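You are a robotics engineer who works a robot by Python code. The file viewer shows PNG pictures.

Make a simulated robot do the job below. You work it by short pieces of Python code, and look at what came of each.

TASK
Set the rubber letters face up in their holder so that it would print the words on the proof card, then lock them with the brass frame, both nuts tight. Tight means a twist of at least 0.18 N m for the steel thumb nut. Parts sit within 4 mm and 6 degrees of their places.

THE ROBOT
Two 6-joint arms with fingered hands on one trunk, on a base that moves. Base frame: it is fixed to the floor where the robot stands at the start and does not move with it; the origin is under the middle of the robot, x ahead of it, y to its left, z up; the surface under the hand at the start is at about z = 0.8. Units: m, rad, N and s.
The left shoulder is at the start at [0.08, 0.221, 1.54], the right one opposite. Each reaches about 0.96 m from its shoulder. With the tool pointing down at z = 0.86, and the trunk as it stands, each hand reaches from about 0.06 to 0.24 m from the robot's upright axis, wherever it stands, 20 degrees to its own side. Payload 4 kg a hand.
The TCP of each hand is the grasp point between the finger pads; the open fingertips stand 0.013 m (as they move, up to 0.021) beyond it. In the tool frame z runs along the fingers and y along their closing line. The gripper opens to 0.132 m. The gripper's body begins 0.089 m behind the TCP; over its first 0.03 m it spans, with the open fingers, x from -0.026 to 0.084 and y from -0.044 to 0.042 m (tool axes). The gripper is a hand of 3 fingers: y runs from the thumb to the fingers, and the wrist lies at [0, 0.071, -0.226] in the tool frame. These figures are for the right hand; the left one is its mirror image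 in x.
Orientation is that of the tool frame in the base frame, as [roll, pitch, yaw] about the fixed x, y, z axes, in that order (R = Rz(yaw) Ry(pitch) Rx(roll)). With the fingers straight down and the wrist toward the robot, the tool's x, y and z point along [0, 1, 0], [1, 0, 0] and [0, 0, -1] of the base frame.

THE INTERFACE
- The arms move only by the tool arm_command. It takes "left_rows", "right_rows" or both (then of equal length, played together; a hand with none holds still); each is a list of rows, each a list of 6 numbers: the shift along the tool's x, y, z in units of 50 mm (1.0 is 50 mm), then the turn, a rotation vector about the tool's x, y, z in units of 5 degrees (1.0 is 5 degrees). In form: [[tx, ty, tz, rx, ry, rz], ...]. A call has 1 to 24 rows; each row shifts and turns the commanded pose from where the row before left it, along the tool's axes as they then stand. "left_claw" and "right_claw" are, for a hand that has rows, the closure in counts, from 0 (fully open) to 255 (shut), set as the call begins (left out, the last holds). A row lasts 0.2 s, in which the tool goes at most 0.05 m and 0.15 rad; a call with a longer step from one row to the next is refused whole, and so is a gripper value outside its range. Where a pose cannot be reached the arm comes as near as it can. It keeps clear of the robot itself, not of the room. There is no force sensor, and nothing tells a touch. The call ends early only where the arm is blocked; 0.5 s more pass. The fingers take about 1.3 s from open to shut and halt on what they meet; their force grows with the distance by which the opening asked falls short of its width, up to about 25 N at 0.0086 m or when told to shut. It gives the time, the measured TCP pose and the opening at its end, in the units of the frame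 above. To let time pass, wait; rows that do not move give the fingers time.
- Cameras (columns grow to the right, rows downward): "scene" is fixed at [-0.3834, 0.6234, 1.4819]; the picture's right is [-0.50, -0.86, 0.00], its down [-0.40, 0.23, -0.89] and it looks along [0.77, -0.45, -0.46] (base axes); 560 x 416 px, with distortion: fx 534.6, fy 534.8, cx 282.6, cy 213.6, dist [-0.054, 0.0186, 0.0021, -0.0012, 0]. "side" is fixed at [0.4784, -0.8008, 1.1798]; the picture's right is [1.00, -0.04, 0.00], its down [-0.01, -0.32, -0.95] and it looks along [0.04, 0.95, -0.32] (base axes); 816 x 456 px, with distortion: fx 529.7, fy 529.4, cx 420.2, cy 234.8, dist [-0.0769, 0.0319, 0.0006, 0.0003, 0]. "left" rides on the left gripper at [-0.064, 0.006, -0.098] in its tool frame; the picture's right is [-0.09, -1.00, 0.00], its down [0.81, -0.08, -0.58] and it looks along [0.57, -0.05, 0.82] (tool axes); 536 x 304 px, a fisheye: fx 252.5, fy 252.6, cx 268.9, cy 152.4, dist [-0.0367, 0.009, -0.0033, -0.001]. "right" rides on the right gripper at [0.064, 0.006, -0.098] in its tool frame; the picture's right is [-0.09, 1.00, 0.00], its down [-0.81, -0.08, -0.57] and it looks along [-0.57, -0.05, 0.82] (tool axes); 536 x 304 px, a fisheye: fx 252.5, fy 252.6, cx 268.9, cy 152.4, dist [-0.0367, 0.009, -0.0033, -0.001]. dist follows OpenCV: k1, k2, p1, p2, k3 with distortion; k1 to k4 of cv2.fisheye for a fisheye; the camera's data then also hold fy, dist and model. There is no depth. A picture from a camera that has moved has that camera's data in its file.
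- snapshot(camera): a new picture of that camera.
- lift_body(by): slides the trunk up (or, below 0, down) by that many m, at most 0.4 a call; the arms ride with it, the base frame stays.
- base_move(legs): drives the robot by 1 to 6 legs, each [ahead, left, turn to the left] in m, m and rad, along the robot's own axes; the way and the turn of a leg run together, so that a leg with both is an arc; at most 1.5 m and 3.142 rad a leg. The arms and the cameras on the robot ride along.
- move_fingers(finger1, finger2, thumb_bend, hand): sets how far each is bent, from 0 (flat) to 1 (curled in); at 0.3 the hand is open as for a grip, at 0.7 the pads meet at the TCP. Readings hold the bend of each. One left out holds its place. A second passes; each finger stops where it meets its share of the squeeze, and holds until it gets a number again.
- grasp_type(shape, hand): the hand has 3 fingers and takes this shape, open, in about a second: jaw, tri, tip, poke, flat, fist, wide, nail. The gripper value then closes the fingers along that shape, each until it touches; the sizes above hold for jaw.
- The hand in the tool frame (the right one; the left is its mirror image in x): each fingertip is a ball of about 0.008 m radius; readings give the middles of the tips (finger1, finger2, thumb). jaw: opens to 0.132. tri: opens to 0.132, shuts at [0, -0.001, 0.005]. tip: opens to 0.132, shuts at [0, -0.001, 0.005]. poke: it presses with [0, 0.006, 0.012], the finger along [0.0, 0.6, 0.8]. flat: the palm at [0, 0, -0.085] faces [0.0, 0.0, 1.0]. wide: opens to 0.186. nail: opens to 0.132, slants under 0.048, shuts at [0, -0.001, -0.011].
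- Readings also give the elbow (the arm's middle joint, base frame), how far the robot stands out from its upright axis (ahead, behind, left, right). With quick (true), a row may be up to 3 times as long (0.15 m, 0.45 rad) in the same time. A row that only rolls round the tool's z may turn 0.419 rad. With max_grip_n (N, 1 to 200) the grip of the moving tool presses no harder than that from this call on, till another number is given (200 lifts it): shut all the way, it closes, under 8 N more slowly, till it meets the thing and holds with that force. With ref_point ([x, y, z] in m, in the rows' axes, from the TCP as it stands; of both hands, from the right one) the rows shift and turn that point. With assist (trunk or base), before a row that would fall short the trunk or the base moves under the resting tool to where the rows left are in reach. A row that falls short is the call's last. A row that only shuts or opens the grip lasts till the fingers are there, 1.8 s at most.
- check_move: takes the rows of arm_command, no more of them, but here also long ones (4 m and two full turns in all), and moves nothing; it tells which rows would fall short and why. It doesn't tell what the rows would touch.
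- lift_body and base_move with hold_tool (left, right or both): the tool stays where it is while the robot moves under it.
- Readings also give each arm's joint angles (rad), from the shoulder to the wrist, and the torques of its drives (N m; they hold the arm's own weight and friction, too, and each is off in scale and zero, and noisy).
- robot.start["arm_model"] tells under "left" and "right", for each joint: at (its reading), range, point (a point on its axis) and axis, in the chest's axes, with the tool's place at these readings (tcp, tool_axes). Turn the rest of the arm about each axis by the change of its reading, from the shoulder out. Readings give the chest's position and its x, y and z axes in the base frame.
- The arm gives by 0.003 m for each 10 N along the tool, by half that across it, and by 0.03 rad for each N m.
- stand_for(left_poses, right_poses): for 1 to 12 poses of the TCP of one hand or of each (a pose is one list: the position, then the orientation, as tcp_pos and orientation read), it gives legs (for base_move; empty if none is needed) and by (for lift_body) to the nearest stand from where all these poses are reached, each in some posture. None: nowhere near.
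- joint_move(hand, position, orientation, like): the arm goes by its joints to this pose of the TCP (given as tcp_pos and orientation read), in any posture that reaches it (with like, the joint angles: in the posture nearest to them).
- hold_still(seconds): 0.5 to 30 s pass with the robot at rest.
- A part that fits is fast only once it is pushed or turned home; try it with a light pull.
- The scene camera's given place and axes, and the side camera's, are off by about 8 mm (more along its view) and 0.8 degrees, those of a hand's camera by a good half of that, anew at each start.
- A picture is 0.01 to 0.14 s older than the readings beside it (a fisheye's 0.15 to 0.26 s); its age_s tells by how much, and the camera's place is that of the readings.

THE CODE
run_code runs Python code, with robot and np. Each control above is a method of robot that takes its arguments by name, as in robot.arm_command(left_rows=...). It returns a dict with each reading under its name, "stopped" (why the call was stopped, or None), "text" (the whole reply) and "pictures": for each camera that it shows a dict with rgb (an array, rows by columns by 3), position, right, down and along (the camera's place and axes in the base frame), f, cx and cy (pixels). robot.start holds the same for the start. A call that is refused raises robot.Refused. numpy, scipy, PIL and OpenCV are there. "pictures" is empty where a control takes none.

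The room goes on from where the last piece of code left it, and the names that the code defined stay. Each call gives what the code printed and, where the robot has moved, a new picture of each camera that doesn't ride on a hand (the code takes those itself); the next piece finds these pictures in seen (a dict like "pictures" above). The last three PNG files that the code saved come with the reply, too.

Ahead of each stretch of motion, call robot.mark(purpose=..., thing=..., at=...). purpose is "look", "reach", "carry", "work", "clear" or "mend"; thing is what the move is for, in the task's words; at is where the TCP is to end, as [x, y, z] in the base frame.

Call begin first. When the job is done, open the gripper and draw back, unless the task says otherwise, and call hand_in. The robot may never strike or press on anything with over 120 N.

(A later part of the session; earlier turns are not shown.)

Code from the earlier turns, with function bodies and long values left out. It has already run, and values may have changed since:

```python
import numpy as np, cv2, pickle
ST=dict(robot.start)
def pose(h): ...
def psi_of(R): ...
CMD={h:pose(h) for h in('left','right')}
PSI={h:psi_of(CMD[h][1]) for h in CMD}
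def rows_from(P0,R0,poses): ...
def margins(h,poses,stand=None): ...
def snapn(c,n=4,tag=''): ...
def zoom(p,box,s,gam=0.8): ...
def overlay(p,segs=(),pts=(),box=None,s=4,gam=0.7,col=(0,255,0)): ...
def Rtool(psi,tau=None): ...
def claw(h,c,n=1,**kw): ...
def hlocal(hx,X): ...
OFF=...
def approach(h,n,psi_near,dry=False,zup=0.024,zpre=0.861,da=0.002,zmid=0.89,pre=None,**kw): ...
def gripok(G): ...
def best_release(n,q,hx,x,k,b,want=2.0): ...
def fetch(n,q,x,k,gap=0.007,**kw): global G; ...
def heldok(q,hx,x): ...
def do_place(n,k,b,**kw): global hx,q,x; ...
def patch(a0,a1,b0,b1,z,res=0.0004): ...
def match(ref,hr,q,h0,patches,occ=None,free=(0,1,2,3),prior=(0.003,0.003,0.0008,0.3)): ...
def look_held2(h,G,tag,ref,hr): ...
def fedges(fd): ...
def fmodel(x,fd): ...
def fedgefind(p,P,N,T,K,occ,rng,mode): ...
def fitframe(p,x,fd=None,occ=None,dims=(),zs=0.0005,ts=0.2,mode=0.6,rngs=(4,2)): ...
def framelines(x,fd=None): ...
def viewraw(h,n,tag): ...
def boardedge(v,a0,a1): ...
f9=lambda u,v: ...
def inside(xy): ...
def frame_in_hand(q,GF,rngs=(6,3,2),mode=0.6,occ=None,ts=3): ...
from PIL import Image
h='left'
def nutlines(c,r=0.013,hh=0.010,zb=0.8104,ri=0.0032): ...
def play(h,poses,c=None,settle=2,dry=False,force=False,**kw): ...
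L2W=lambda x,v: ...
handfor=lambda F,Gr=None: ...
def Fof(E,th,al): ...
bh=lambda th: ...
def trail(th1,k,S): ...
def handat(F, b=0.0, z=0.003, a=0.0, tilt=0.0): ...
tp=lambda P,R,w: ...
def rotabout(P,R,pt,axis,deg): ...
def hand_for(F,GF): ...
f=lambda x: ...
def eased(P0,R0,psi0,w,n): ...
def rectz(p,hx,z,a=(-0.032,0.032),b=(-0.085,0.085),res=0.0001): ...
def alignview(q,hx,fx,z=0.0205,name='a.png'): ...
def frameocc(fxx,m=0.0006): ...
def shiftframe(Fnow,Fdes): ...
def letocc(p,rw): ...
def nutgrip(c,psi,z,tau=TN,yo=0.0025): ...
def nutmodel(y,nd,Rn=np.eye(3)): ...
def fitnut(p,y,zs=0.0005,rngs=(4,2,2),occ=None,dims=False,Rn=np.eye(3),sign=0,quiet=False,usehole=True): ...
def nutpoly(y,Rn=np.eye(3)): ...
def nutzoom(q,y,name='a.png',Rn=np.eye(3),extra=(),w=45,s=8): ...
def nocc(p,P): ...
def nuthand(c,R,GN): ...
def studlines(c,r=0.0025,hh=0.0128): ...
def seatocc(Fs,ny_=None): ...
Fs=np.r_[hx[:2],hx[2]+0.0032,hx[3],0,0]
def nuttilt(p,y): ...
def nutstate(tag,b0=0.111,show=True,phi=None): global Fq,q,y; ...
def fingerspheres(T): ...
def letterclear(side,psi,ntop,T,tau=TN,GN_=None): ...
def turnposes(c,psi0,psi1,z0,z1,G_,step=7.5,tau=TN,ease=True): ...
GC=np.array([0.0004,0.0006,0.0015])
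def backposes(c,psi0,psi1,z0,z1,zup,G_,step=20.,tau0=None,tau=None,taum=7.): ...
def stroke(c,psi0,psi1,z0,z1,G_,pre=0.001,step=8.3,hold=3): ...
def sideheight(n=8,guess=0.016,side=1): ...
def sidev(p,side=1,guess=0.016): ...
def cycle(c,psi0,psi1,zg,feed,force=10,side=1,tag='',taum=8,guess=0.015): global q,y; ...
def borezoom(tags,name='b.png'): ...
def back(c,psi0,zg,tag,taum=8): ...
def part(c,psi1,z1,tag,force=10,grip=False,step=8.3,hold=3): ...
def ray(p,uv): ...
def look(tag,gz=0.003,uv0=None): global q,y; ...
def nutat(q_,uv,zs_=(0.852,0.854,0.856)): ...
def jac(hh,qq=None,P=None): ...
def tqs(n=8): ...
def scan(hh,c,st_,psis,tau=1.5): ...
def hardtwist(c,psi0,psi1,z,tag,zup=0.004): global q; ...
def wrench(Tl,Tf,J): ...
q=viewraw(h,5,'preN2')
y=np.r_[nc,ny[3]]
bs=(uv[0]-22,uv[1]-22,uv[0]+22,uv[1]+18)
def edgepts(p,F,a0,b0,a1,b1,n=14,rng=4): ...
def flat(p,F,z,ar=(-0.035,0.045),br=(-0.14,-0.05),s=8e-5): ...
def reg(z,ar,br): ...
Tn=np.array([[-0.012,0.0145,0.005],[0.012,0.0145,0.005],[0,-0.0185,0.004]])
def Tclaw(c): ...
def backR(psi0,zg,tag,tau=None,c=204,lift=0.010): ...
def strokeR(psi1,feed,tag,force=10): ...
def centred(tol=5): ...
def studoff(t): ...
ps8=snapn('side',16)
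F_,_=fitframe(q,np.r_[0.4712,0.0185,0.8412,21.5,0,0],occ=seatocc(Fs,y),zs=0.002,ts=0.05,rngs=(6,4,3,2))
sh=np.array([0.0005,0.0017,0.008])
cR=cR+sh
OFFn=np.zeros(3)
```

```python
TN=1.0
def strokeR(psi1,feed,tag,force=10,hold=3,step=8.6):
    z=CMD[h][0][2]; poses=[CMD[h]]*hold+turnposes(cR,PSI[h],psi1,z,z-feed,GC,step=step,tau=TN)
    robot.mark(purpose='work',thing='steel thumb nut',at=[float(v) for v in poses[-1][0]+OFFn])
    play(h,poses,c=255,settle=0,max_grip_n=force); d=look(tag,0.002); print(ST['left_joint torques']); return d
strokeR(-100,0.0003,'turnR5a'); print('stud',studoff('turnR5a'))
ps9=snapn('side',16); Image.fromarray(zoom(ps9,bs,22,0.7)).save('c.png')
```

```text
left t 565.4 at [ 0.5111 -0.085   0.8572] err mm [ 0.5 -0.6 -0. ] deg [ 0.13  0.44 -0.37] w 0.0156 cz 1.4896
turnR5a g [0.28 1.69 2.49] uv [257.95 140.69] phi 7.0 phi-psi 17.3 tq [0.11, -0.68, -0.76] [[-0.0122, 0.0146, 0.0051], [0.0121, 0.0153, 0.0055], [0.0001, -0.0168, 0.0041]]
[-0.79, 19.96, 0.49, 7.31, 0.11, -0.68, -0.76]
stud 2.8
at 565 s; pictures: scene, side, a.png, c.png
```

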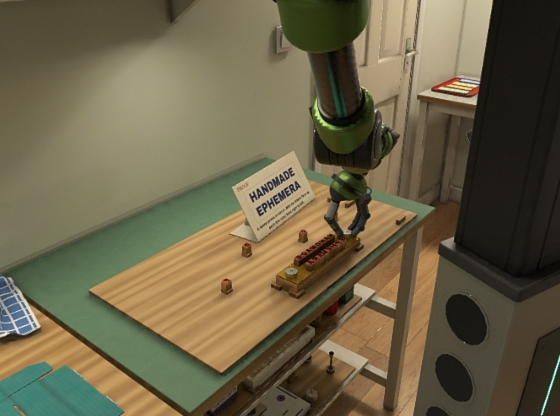

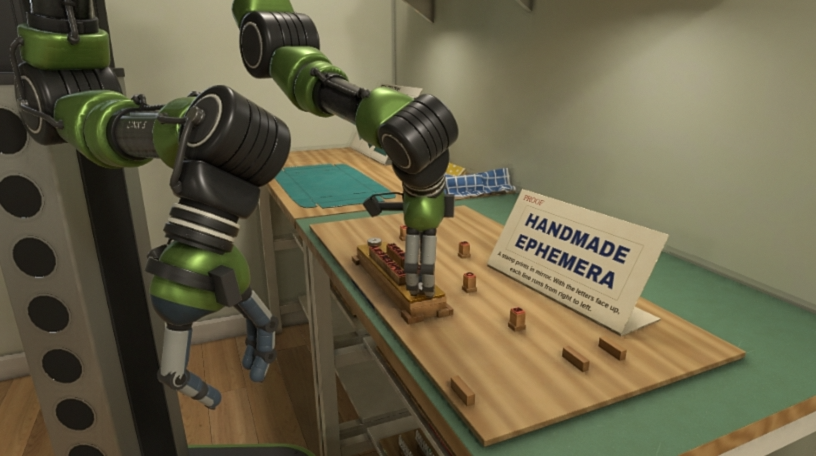

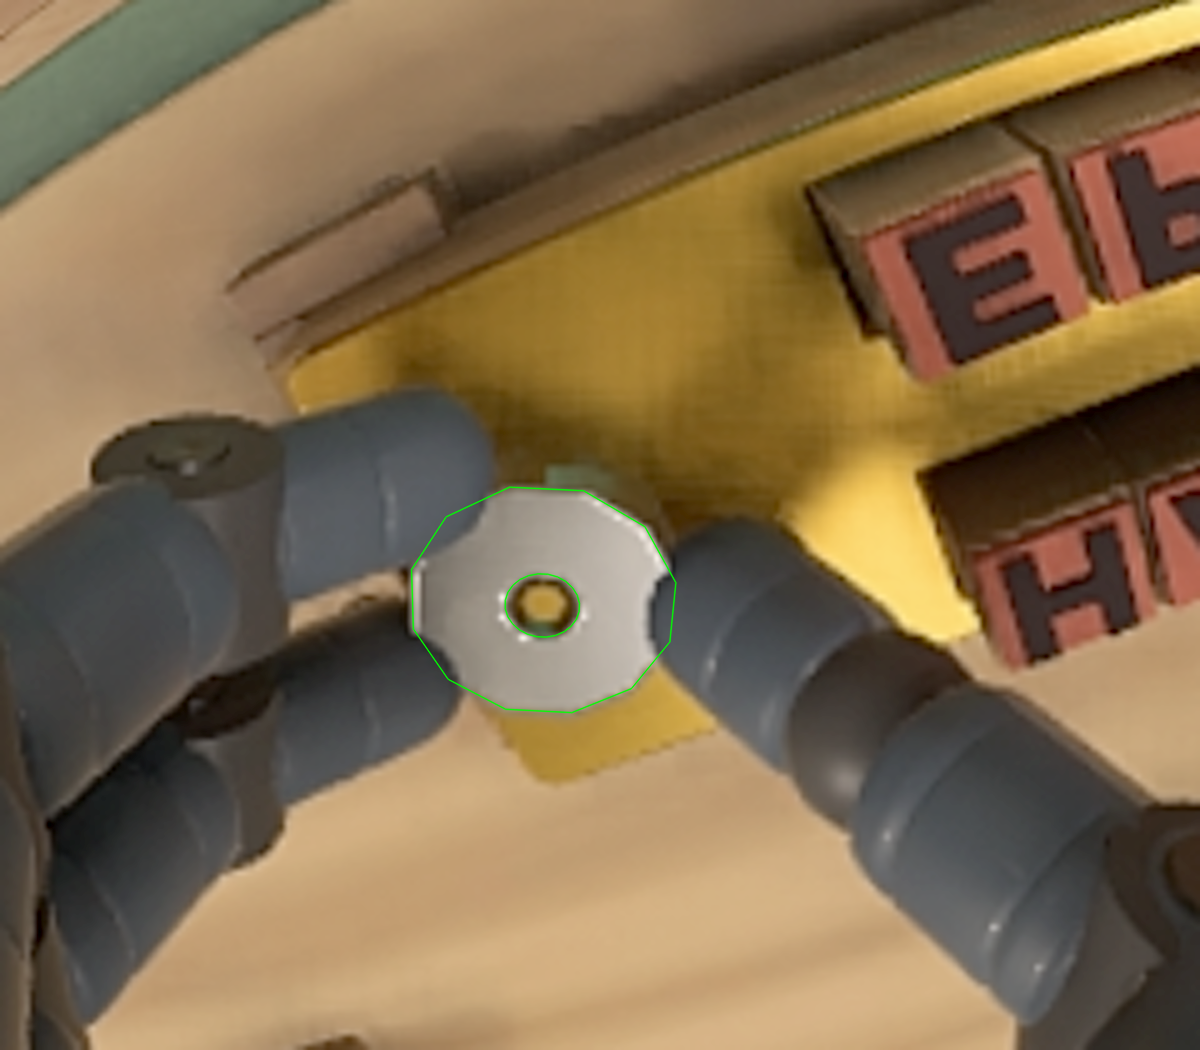

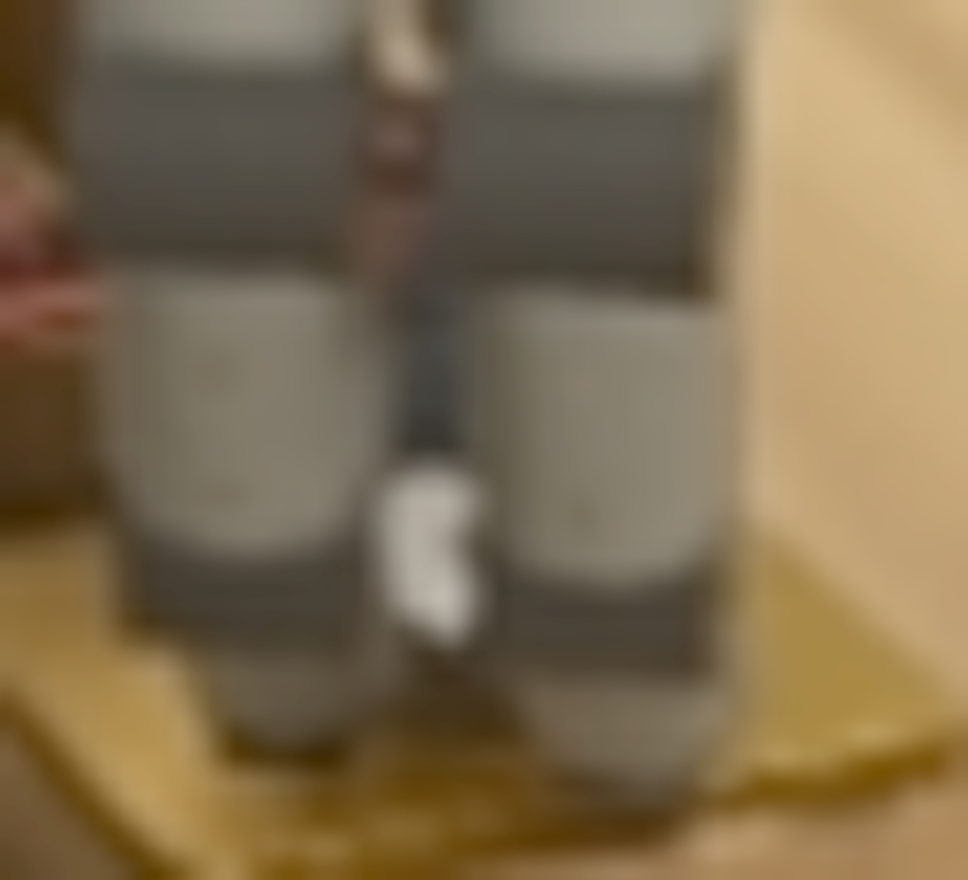

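```python
TN=0.5
strokeR(-180,0.0002,'turnR5b',force=25,hold=1,step=8); print('stud',studoff('turnR5b'))
ps10=snapn('side',16); Image.fromarray(zoom(ps10,bs,22,0.7)).save('c.png')
```

```text
left t 568.4 at [ 0.5124 -0.0842  0.8567] err mm [ 0.9  0.4 -0.3] deg [0.06 0.16 0.27] w 0.0161 cz 1.4896
turnR5b g [-0.04  1.45  1.94] uv [258.47 140.79] phi 18.7 phi-psi 18.4 tq [0.17, 0.02, -0.51] [[-0.0119, 0.0138, 0.0052], [0.0119, 0.0148, 0.0046], [-0.0001, -0.0163, 0.003]]
[0.24, 15.04, 0.25, 8.59, 0.17, 0.02, -0.51]
stud 2.8
at 568 s; pictures: scene, side, a.png, c.png
```

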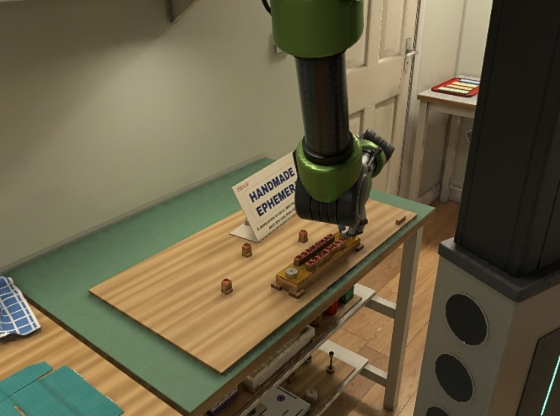

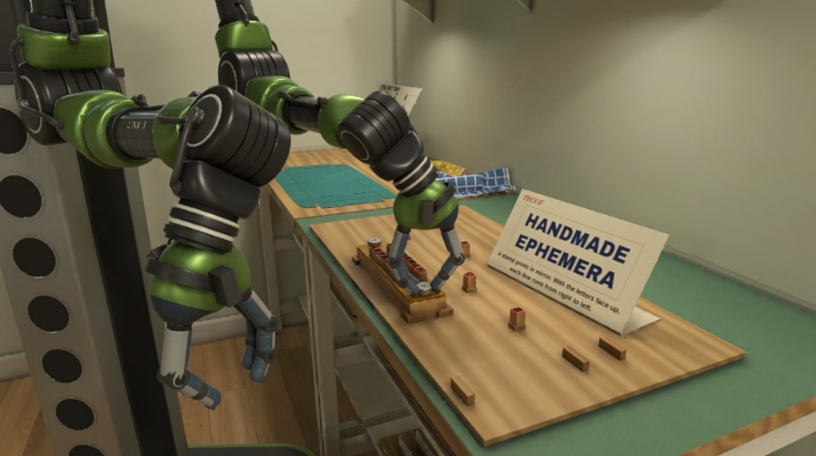

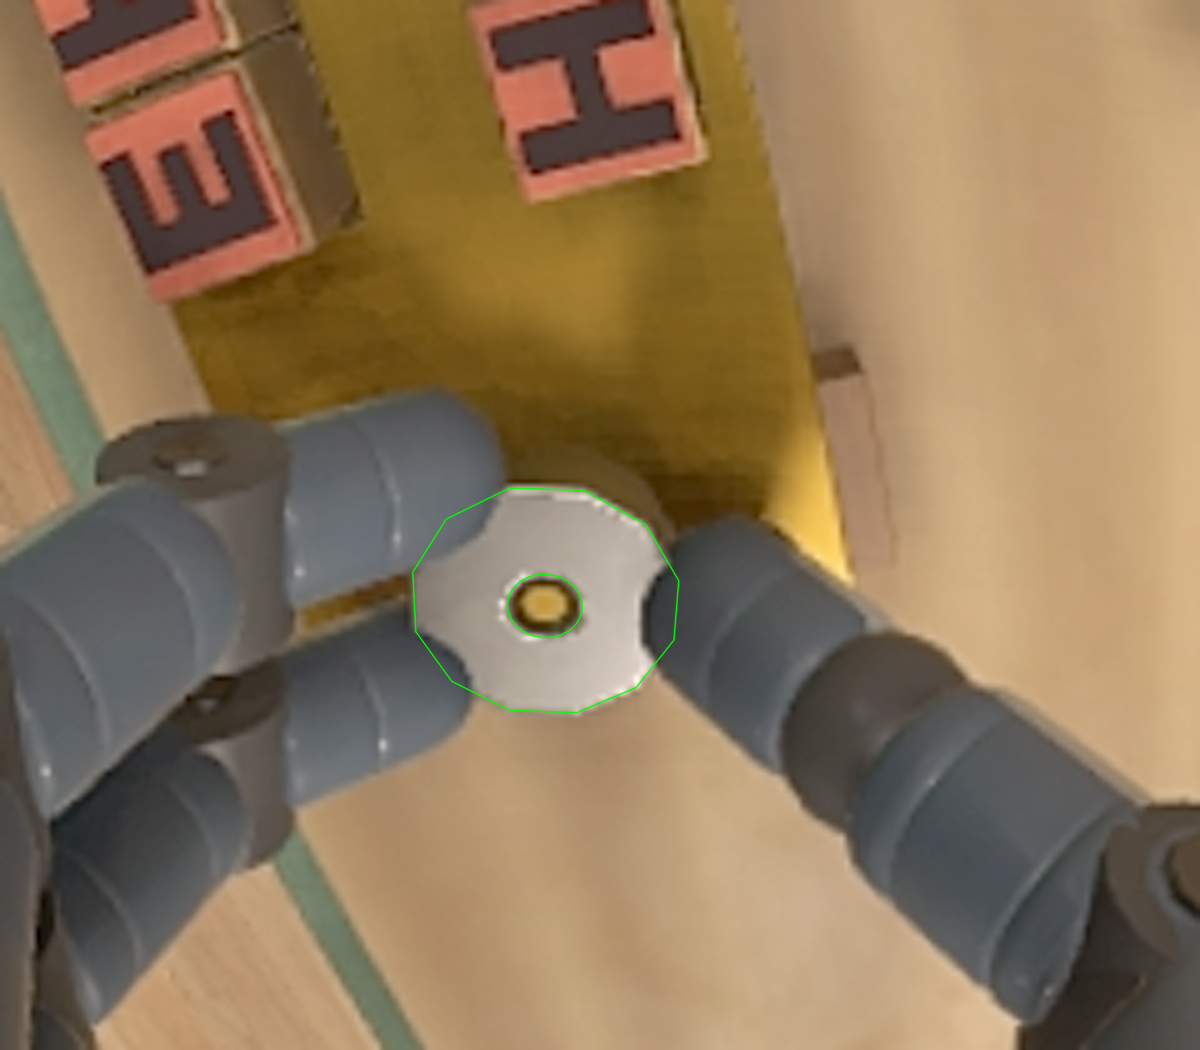

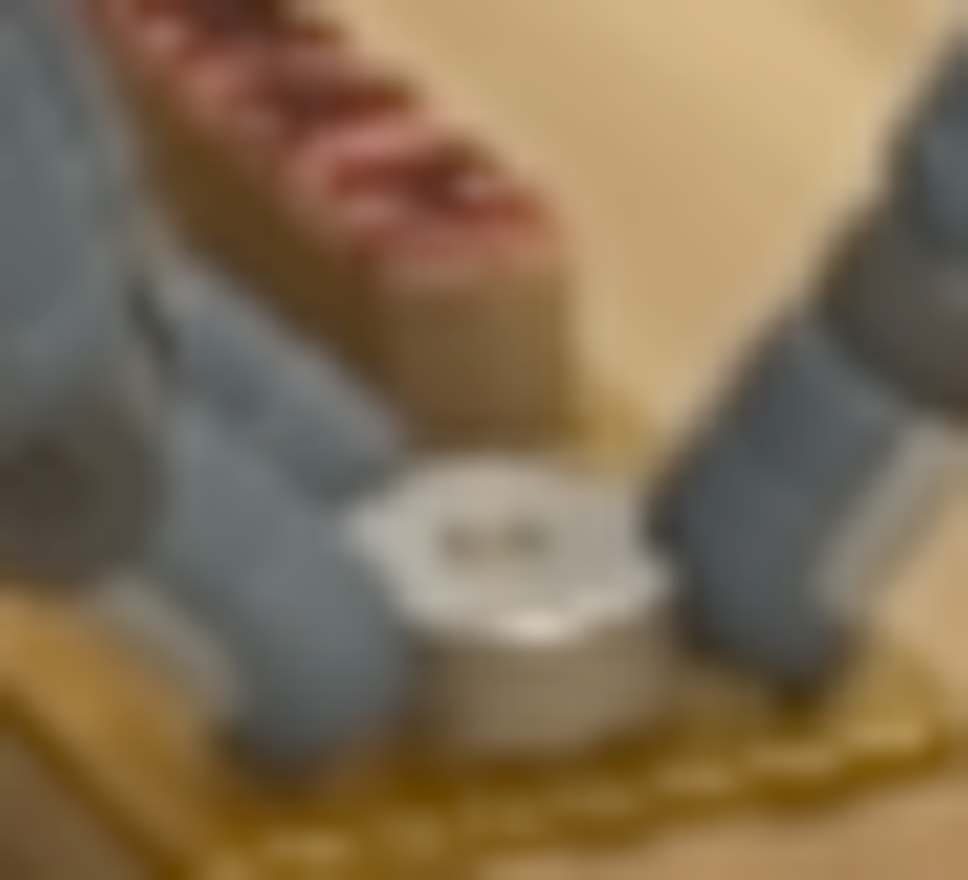

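```python
print([(p_,round(letterclear(-1,p_,0.0158-0.0015,Tclaw(200),0.5,GC)*1000,1)) for p_ in(-100,-106,-112,-118,-176,-182,-188)])
def reback(psi0,z,tag,zup=0.004,c=200):
    z0=CMD[h][0][2]; n=int(np.ceil(abs(psi0-PSI[h])/19))+3; poses=[CMD[h]]; p0=PSI[h]
    for i in range(1,n+1):
        u=np.clip((i-0.6)/(n-1.2),0,1); u=u*u*(3-2*u); R=Rtool(p0+(psi0-p0)*u,TN); P=np.r_[cR[:2],0]-R@GC; P[2]=z0+(z-z0)*i/n+zup*min(1,2*np.sin(np.pi*i/n)); poses.append((P,R))
    robot.mark(purpose='reach',thing='steel thumb nut',at=[float(v) for v in poses[-1][0]])
    play(h,poses,c=c,settle=1,quick=True); look(tag,0.002); print(ST['left_joint torques'])
reback(-112,0.8571,'backR6'); centred(5)
strokeR(-182,0.0002,'turnR6',force=25,hold=3,step=8)
ps11=snapn('side',16); Image.fromarray(zoom(ps11,bs,22,0.7)).save('c.png')
```

```text
[(-100, np.float64(1.4)), (-106, np.float64(2.9)), (-112, np.float64(4.8)), (-118, np.float64(7.5)), (-176, np.float64(8.9)), (-182, np.float64(5.9)), (-188, np.float64(3.1))]
left t 571.3 at [ 0.5099 -0.085   0.8593] err mm [-0.8 -0.7  2.2] deg [ 0.11 -0.05 -0.23] w 0.0277 cz 1.4894
backR6 g [1.12 0.08 3.16] uv [261.25 141.68] phi 20.5 phi-psi 12.8 tq [-0.51, -0.34, -0.43] [[-0.0113, 0.0222, 0.0046], [0.0115, 0.0229, 0.0054], [0.0005, -0.0228, 0.0041]]
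[2.02, 19.77, 0.31, 7.26, -0.51, -0.34, -0.43]
left t 575.1 at [ 0.511  -0.0896  0.8632] err mm [-0.5 -4.9  6.3] deg [-0.4   0.01  0.33] w 0.016 cz 1.4886
turnR6 g [-0.66  1.77  1.8 ] uv [257.86 139.78] phi 6.8 phi-psi 8.5 tq [-1.18, -1.29, -1.26] [[-0.0124, 0.0162, 0.0061], [0.0114, 0.0044, 0.0033], [0.0002, -0.0122, 0.0001]]
[3.78, 9.39, -0.05, 4.08, -1.18, -1.29, -1.26]
at 575 s; pictures: scene, side, a.png, c.png
```

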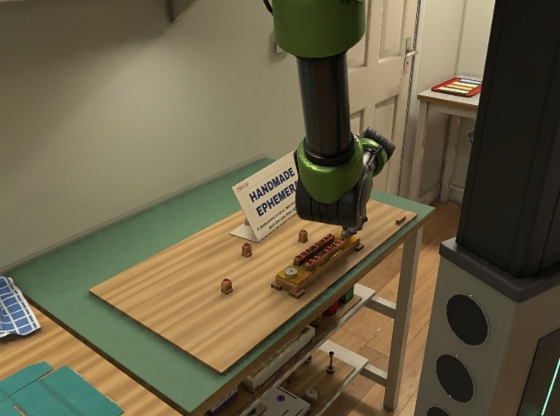

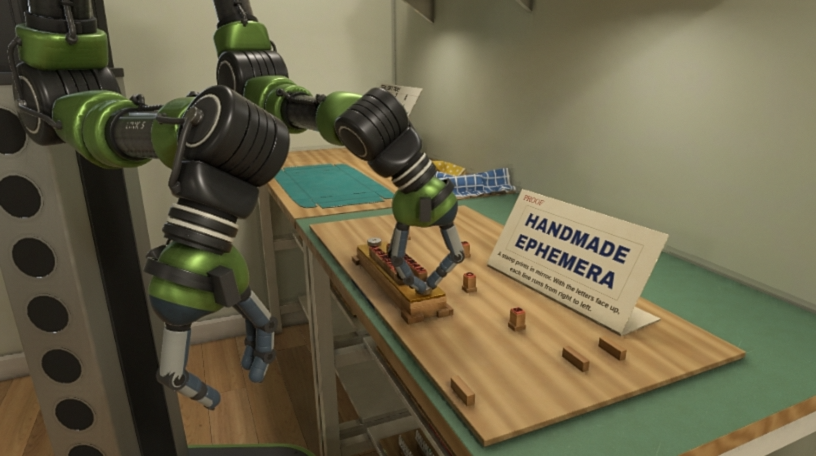

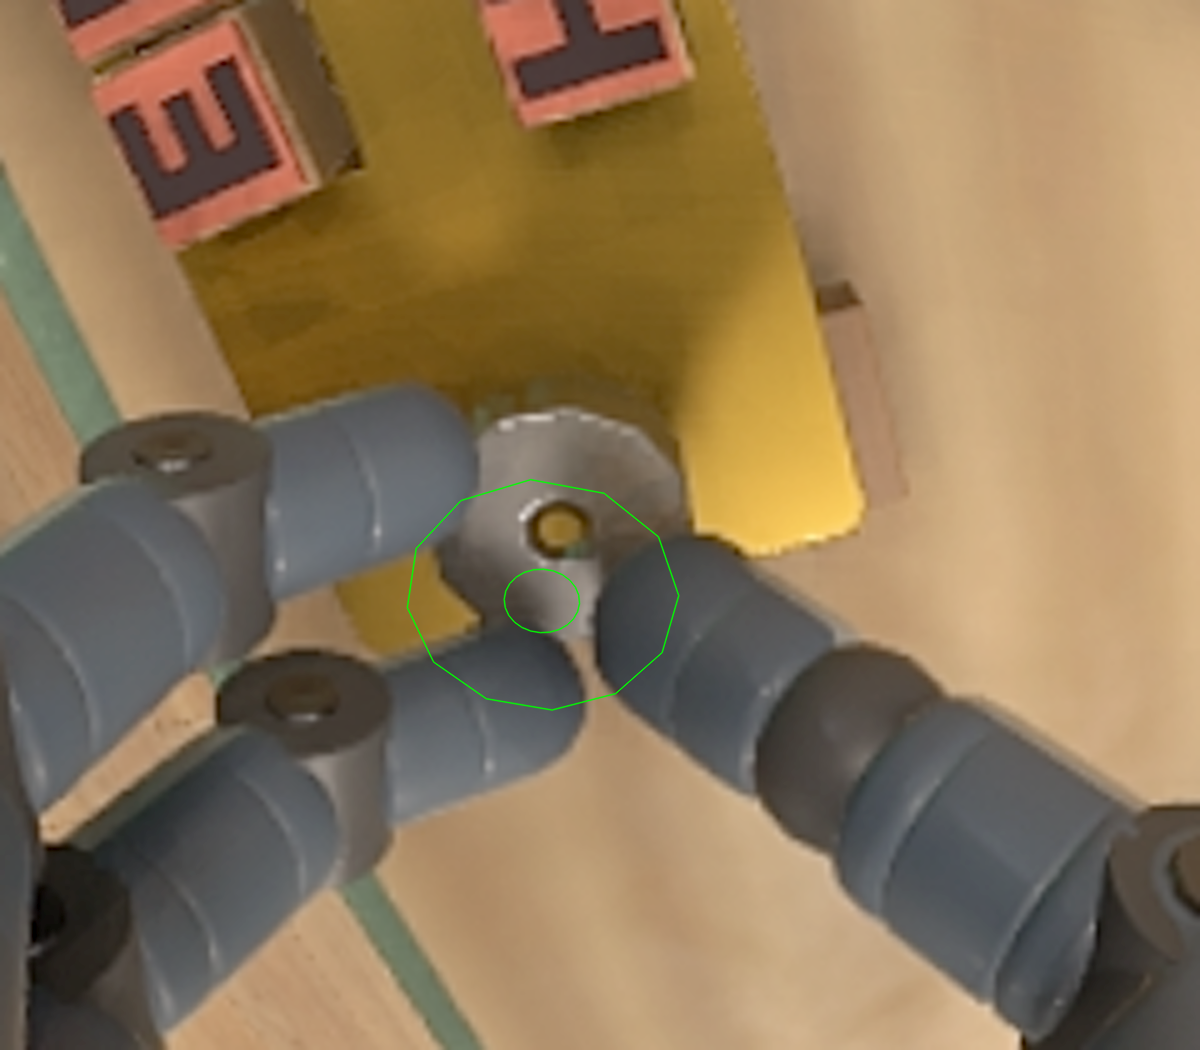

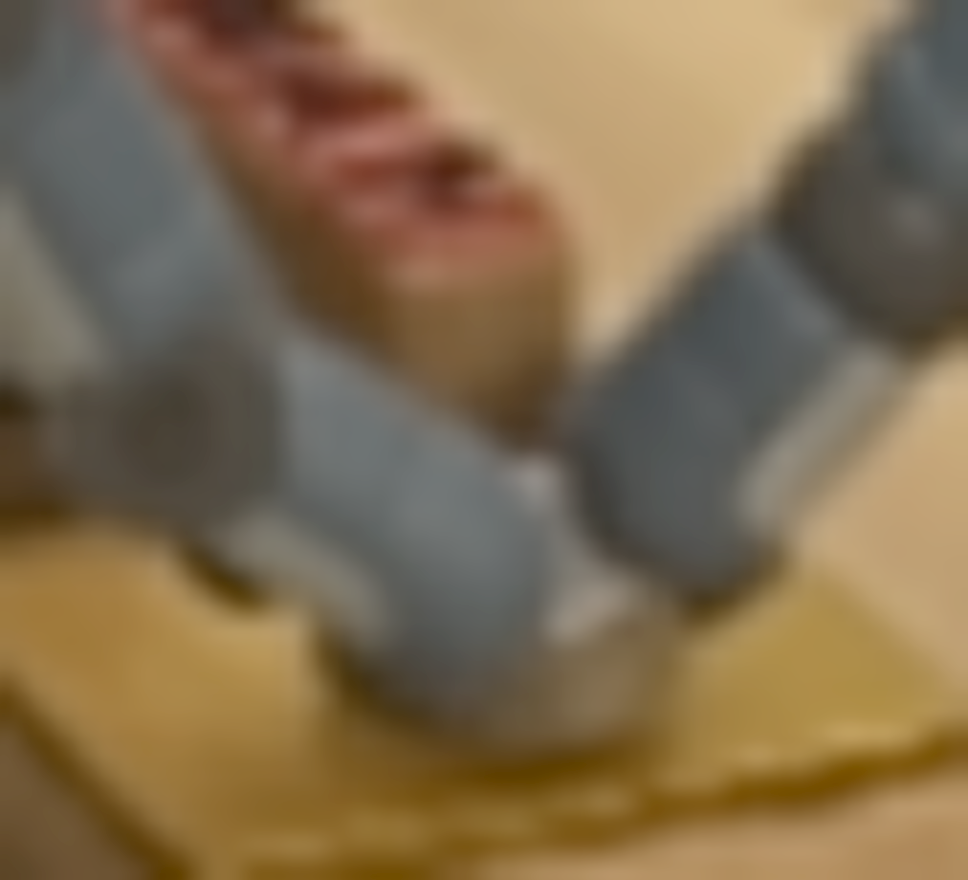

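```python
robot.mark(purpose='reach',thing='steel thumb nut',at=[float(v) for v in CMD[h][0]])
claw(h,198,1); TfR=np.array([ST['left_joint torques']]); print(TfR,pose(h)[0],psi_of(pose(h)[1])); look('relR6',0.003)
hz=pose(h)[0][2]; psA=snapn('side',16)
reback(-114,0.8554,'backR7'); 
psB=snapn('side',16); Image.fromarray(np.hstack([zoom(p_,bs,14,0.7) for p_ in(ps10,psA,psB)])).save('c.png')
F_,_=fitframe(q,np.r_[0.4712,0.0185,0.8412,21.5,0,0],occ=seatocc(Fs,y),zs=0.002,ts=0.05,rngs=(6,4,3,2)); print((hlocal(F_,q['tcp'])*1000).round(1),(hlocal(F_,y[:3])*1000).round(1))
Image.fromarray(overlay(q,framelines(F_)+nutpoly(y),box=(150,20,390,230),s=5)).save('a.png')
```

```text
claw 198 t 576.7 w 0.031 [[-0.0116, 0.0226, 0.0044], [0.0131, 0.0231, 0.005], [-0.0005, -0.0239, 0.0046]] [0.61, 0.6, 0.61] None
[[ 1.43 16.39 -0.27  7.78 -0.6   0.09 -0.41]] [ 0.5104 -0.085   0.858 ] 177.98214194531383
relR6 g [-1.06 -0.62  2.11] uv [263.09 139.09] phi 29.2 phi-psi 1.2 tq [-0.6, 0.09, -0.41] [[-0.0116, 0.0226, 0.0044], [0.0131, 0.0231, 0.005], [-0.0005, -0.0239, 0.0046]]
left t 578.9 at [ 0.5104 -0.0862  0.8578] err mm [-0.4 -1.9  2.4] deg [-0.18  0.27 -0.41] w 0.0269 cz 1.4877
backR7 g [ 0.86 -0.94  2.08] uv [263.42 142.63] phi 28.0 phi-psi 22.4 tq [-0.44, -0.1, -0.32] [[-0.0119, 0.022, 0.0051], [0.0119, 0.0216, 0.0065], [-0.0008, -0.0229, 0.0041]]
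[0.75, 19.19, 0.63, 6.8, -0.44, -0.1, -0.32]
frame [ 0.4729  0.0191  0.8415 20.9255 -0.     -0.0001] {} {np.str_('in'): 0, np.str_('wo'): 0, np.str_('out'): 21, np.str_('end'): 0, np.str_('oend'): 0} rms 0.10
[  -2.6 -111.8   16.3] [  -1.3 -111.8   14.2]
at 579 s; pictures: scene, side, c.png, a.png
```

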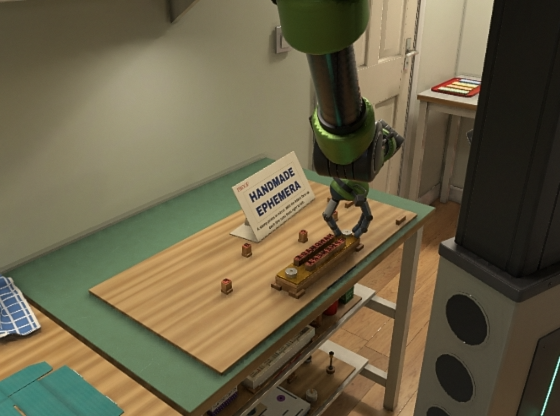

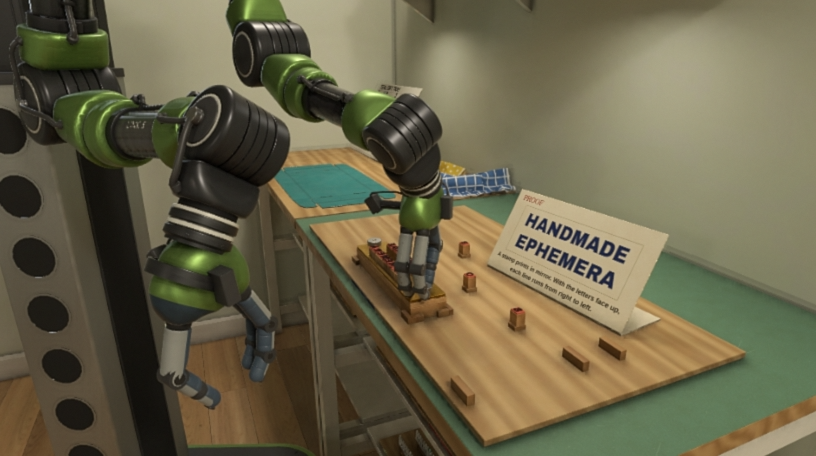

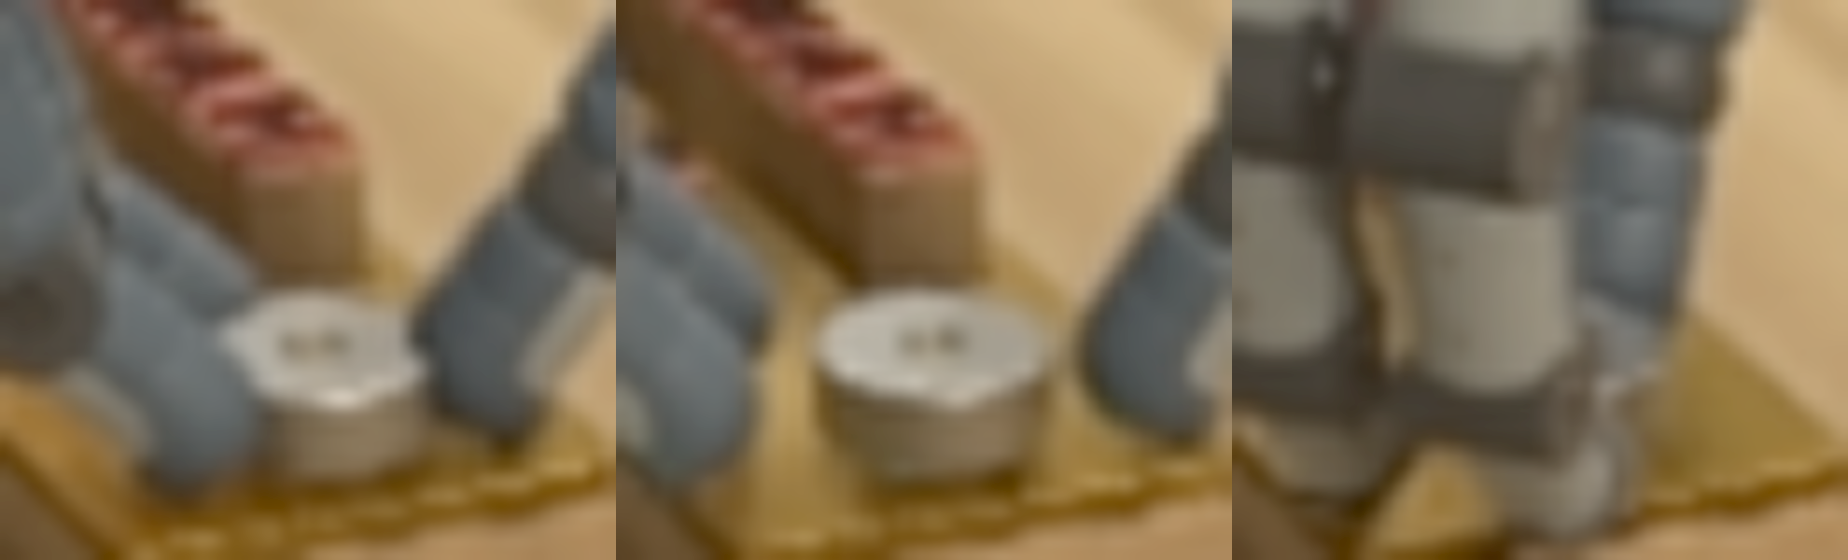

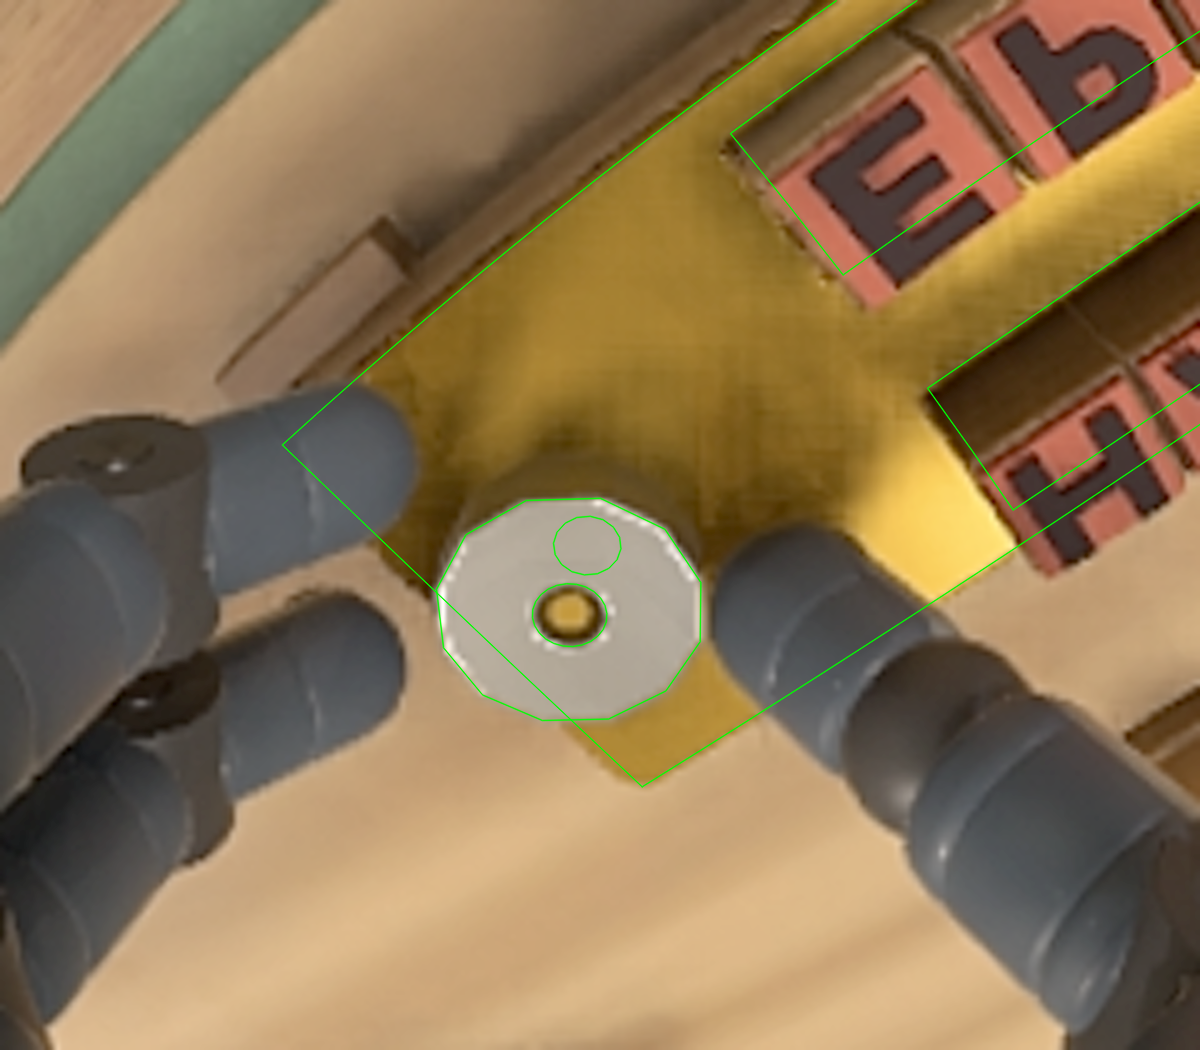

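```python
cR=cR+[0.0006,0.0014,0]; TN=0.0
Tf7=np.r_[[ST['left_joint torques']]]
R=Rtool(-114,0.0); P=np.r_[cR[:2],0]-R@GC; P[2]=0.8549
robot.mark(purpose='work',thing='steel thumb nut',at=[float(P[0]),float(P[1]),0.857])
play(h,[(P,R)],settle=0)
strokeR(-150,0.0002,'turnR7',force=25,hold=3,step=7.5)
Tl7=np.r_[[ST['left_joint torques']],tqs(3)]; J7=jac('left'); print(Tl7.mean(0))
```

```text
left t 579.4 at [ 0.5106 -0.0862  0.8575] err mm [-0.8 -3.3  2.6] deg [-0.32  0.21 -0.24] w 0.0275 cz 1.4885
left t 582.4 at [ 0.5127 -0.0842  0.8568] err mm [ 0.9 -1.2  2.1] deg [-0.12  0.43 -0.05] w 0.0188 cz 1.4886
turnR7 g [0.58 0.23 2.17] uv [260.98 141.85] phi 26.2 phi-psi 26.3 tq [-0.83, -0.48, -0.98] [[-0.012, 0.0121, 0.0051], [0.0118, 0.0127, 0.0038], [0.0003, -0.0174, 0.0024]]
[2.01, 14.11, 0.16, 7.06, -0.83, -0.48, -0.98]
[ 1.995  14.5375  0.15    6.8775 -0.8925 -0.5725 -0.9225]
at 584 s; pictures: scene, side, a.png
```

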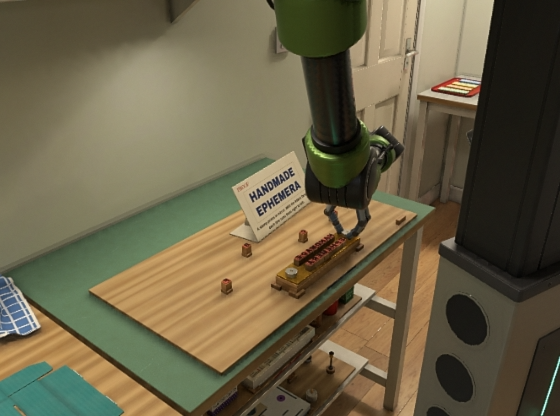

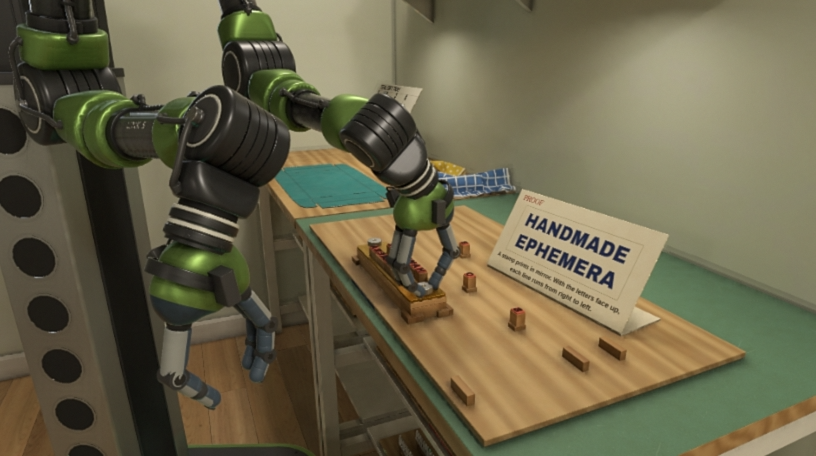

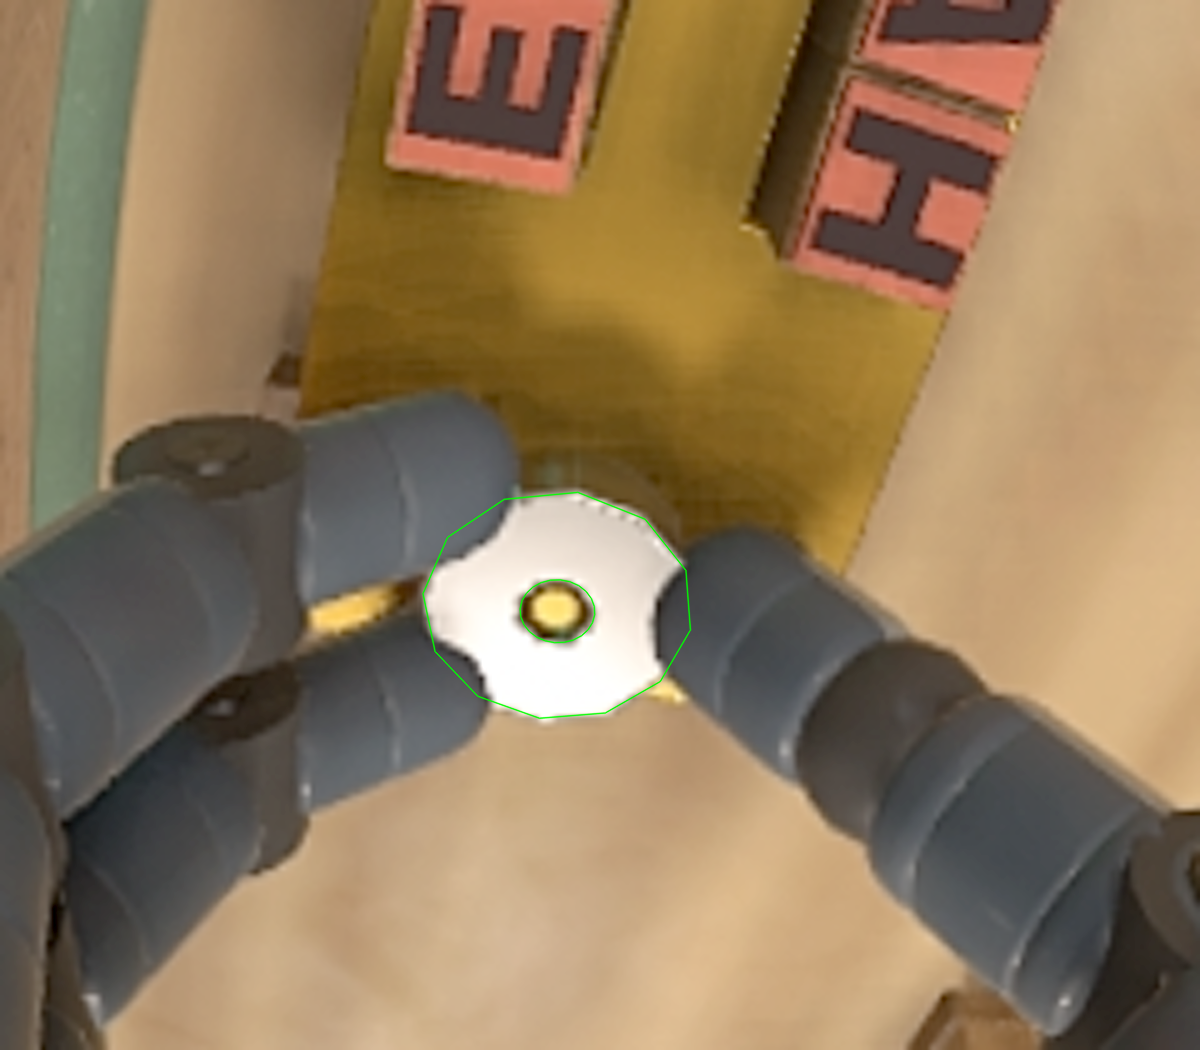

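```python
Tfi=np.array([[1.1,17.7,0,7.3,-0.55,0.0,-0.43]]); print(J7.round(3),wrench(Tl7,Tfi,J7))
strokeR(-182,0.0001,'turnR8',force=25,hold=0,step=8)
Tl8=np.r_[[ST['left_joint torques']],tqs(3)]; J8=jac('left'); print(Tl8.mean(0),wrench(Tl8,TfR,J8))
Image.fromarray(overlay(q,box=(200,70,320,190),s=8)).save('b.png')
psC=snapn('side',16); Image.fromarray(zoom(psC,bs,22,0.7)).save('c.png')
```

```text
[[ 0.363  0.389  0.     0.181 -0.18   0.119  0.045]
 [ 0.373 -0.497  0.    -0.232 -0.134 -0.183 -0.079]
 [ 0.002  0.517 -0.     0.347 -0.069  0.004 -0.   ]
 [-0.003 -0.786  0.    -0.786 -0.616 -0.638 -0.556]
 [-0.002 -0.619  0.    -0.619  0.782 -0.428 -0.319]
 [ 1.    -0.003  0.    -0.003  0.09  -0.64   0.767]] [-0.63  3.59 -0.66 -0.24]
left t 585.7 at [ 0.5117 -0.0886  0.8568] err mm [-0.4 -5.3  2.2] deg [-0.11  0.15 -0.13] w 0.0189 cz 1.4881
turnR8 g [-5.43  0.03 -0.06] uv [262.37 133.33] phi 18.6 phi-psi 20.7 tq [-1.71, -1.18, -1.34] [[-0.012, 0.0146, 0.005], [0.012, 0.0077, 0.0025], [-0.0005, -0.0182, 0.0031]]
[4.42, 11.27, -0.02, 6.74, -1.71, -1.18, -1.34]
[ 4.2975 11.665   0.11    7.005  -1.8    -1.3475 -1.3375] [-0.28  8.42  0.84 -0.23]
at 587 s; pictures: scene, side, a.png, b.png, c.png
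```

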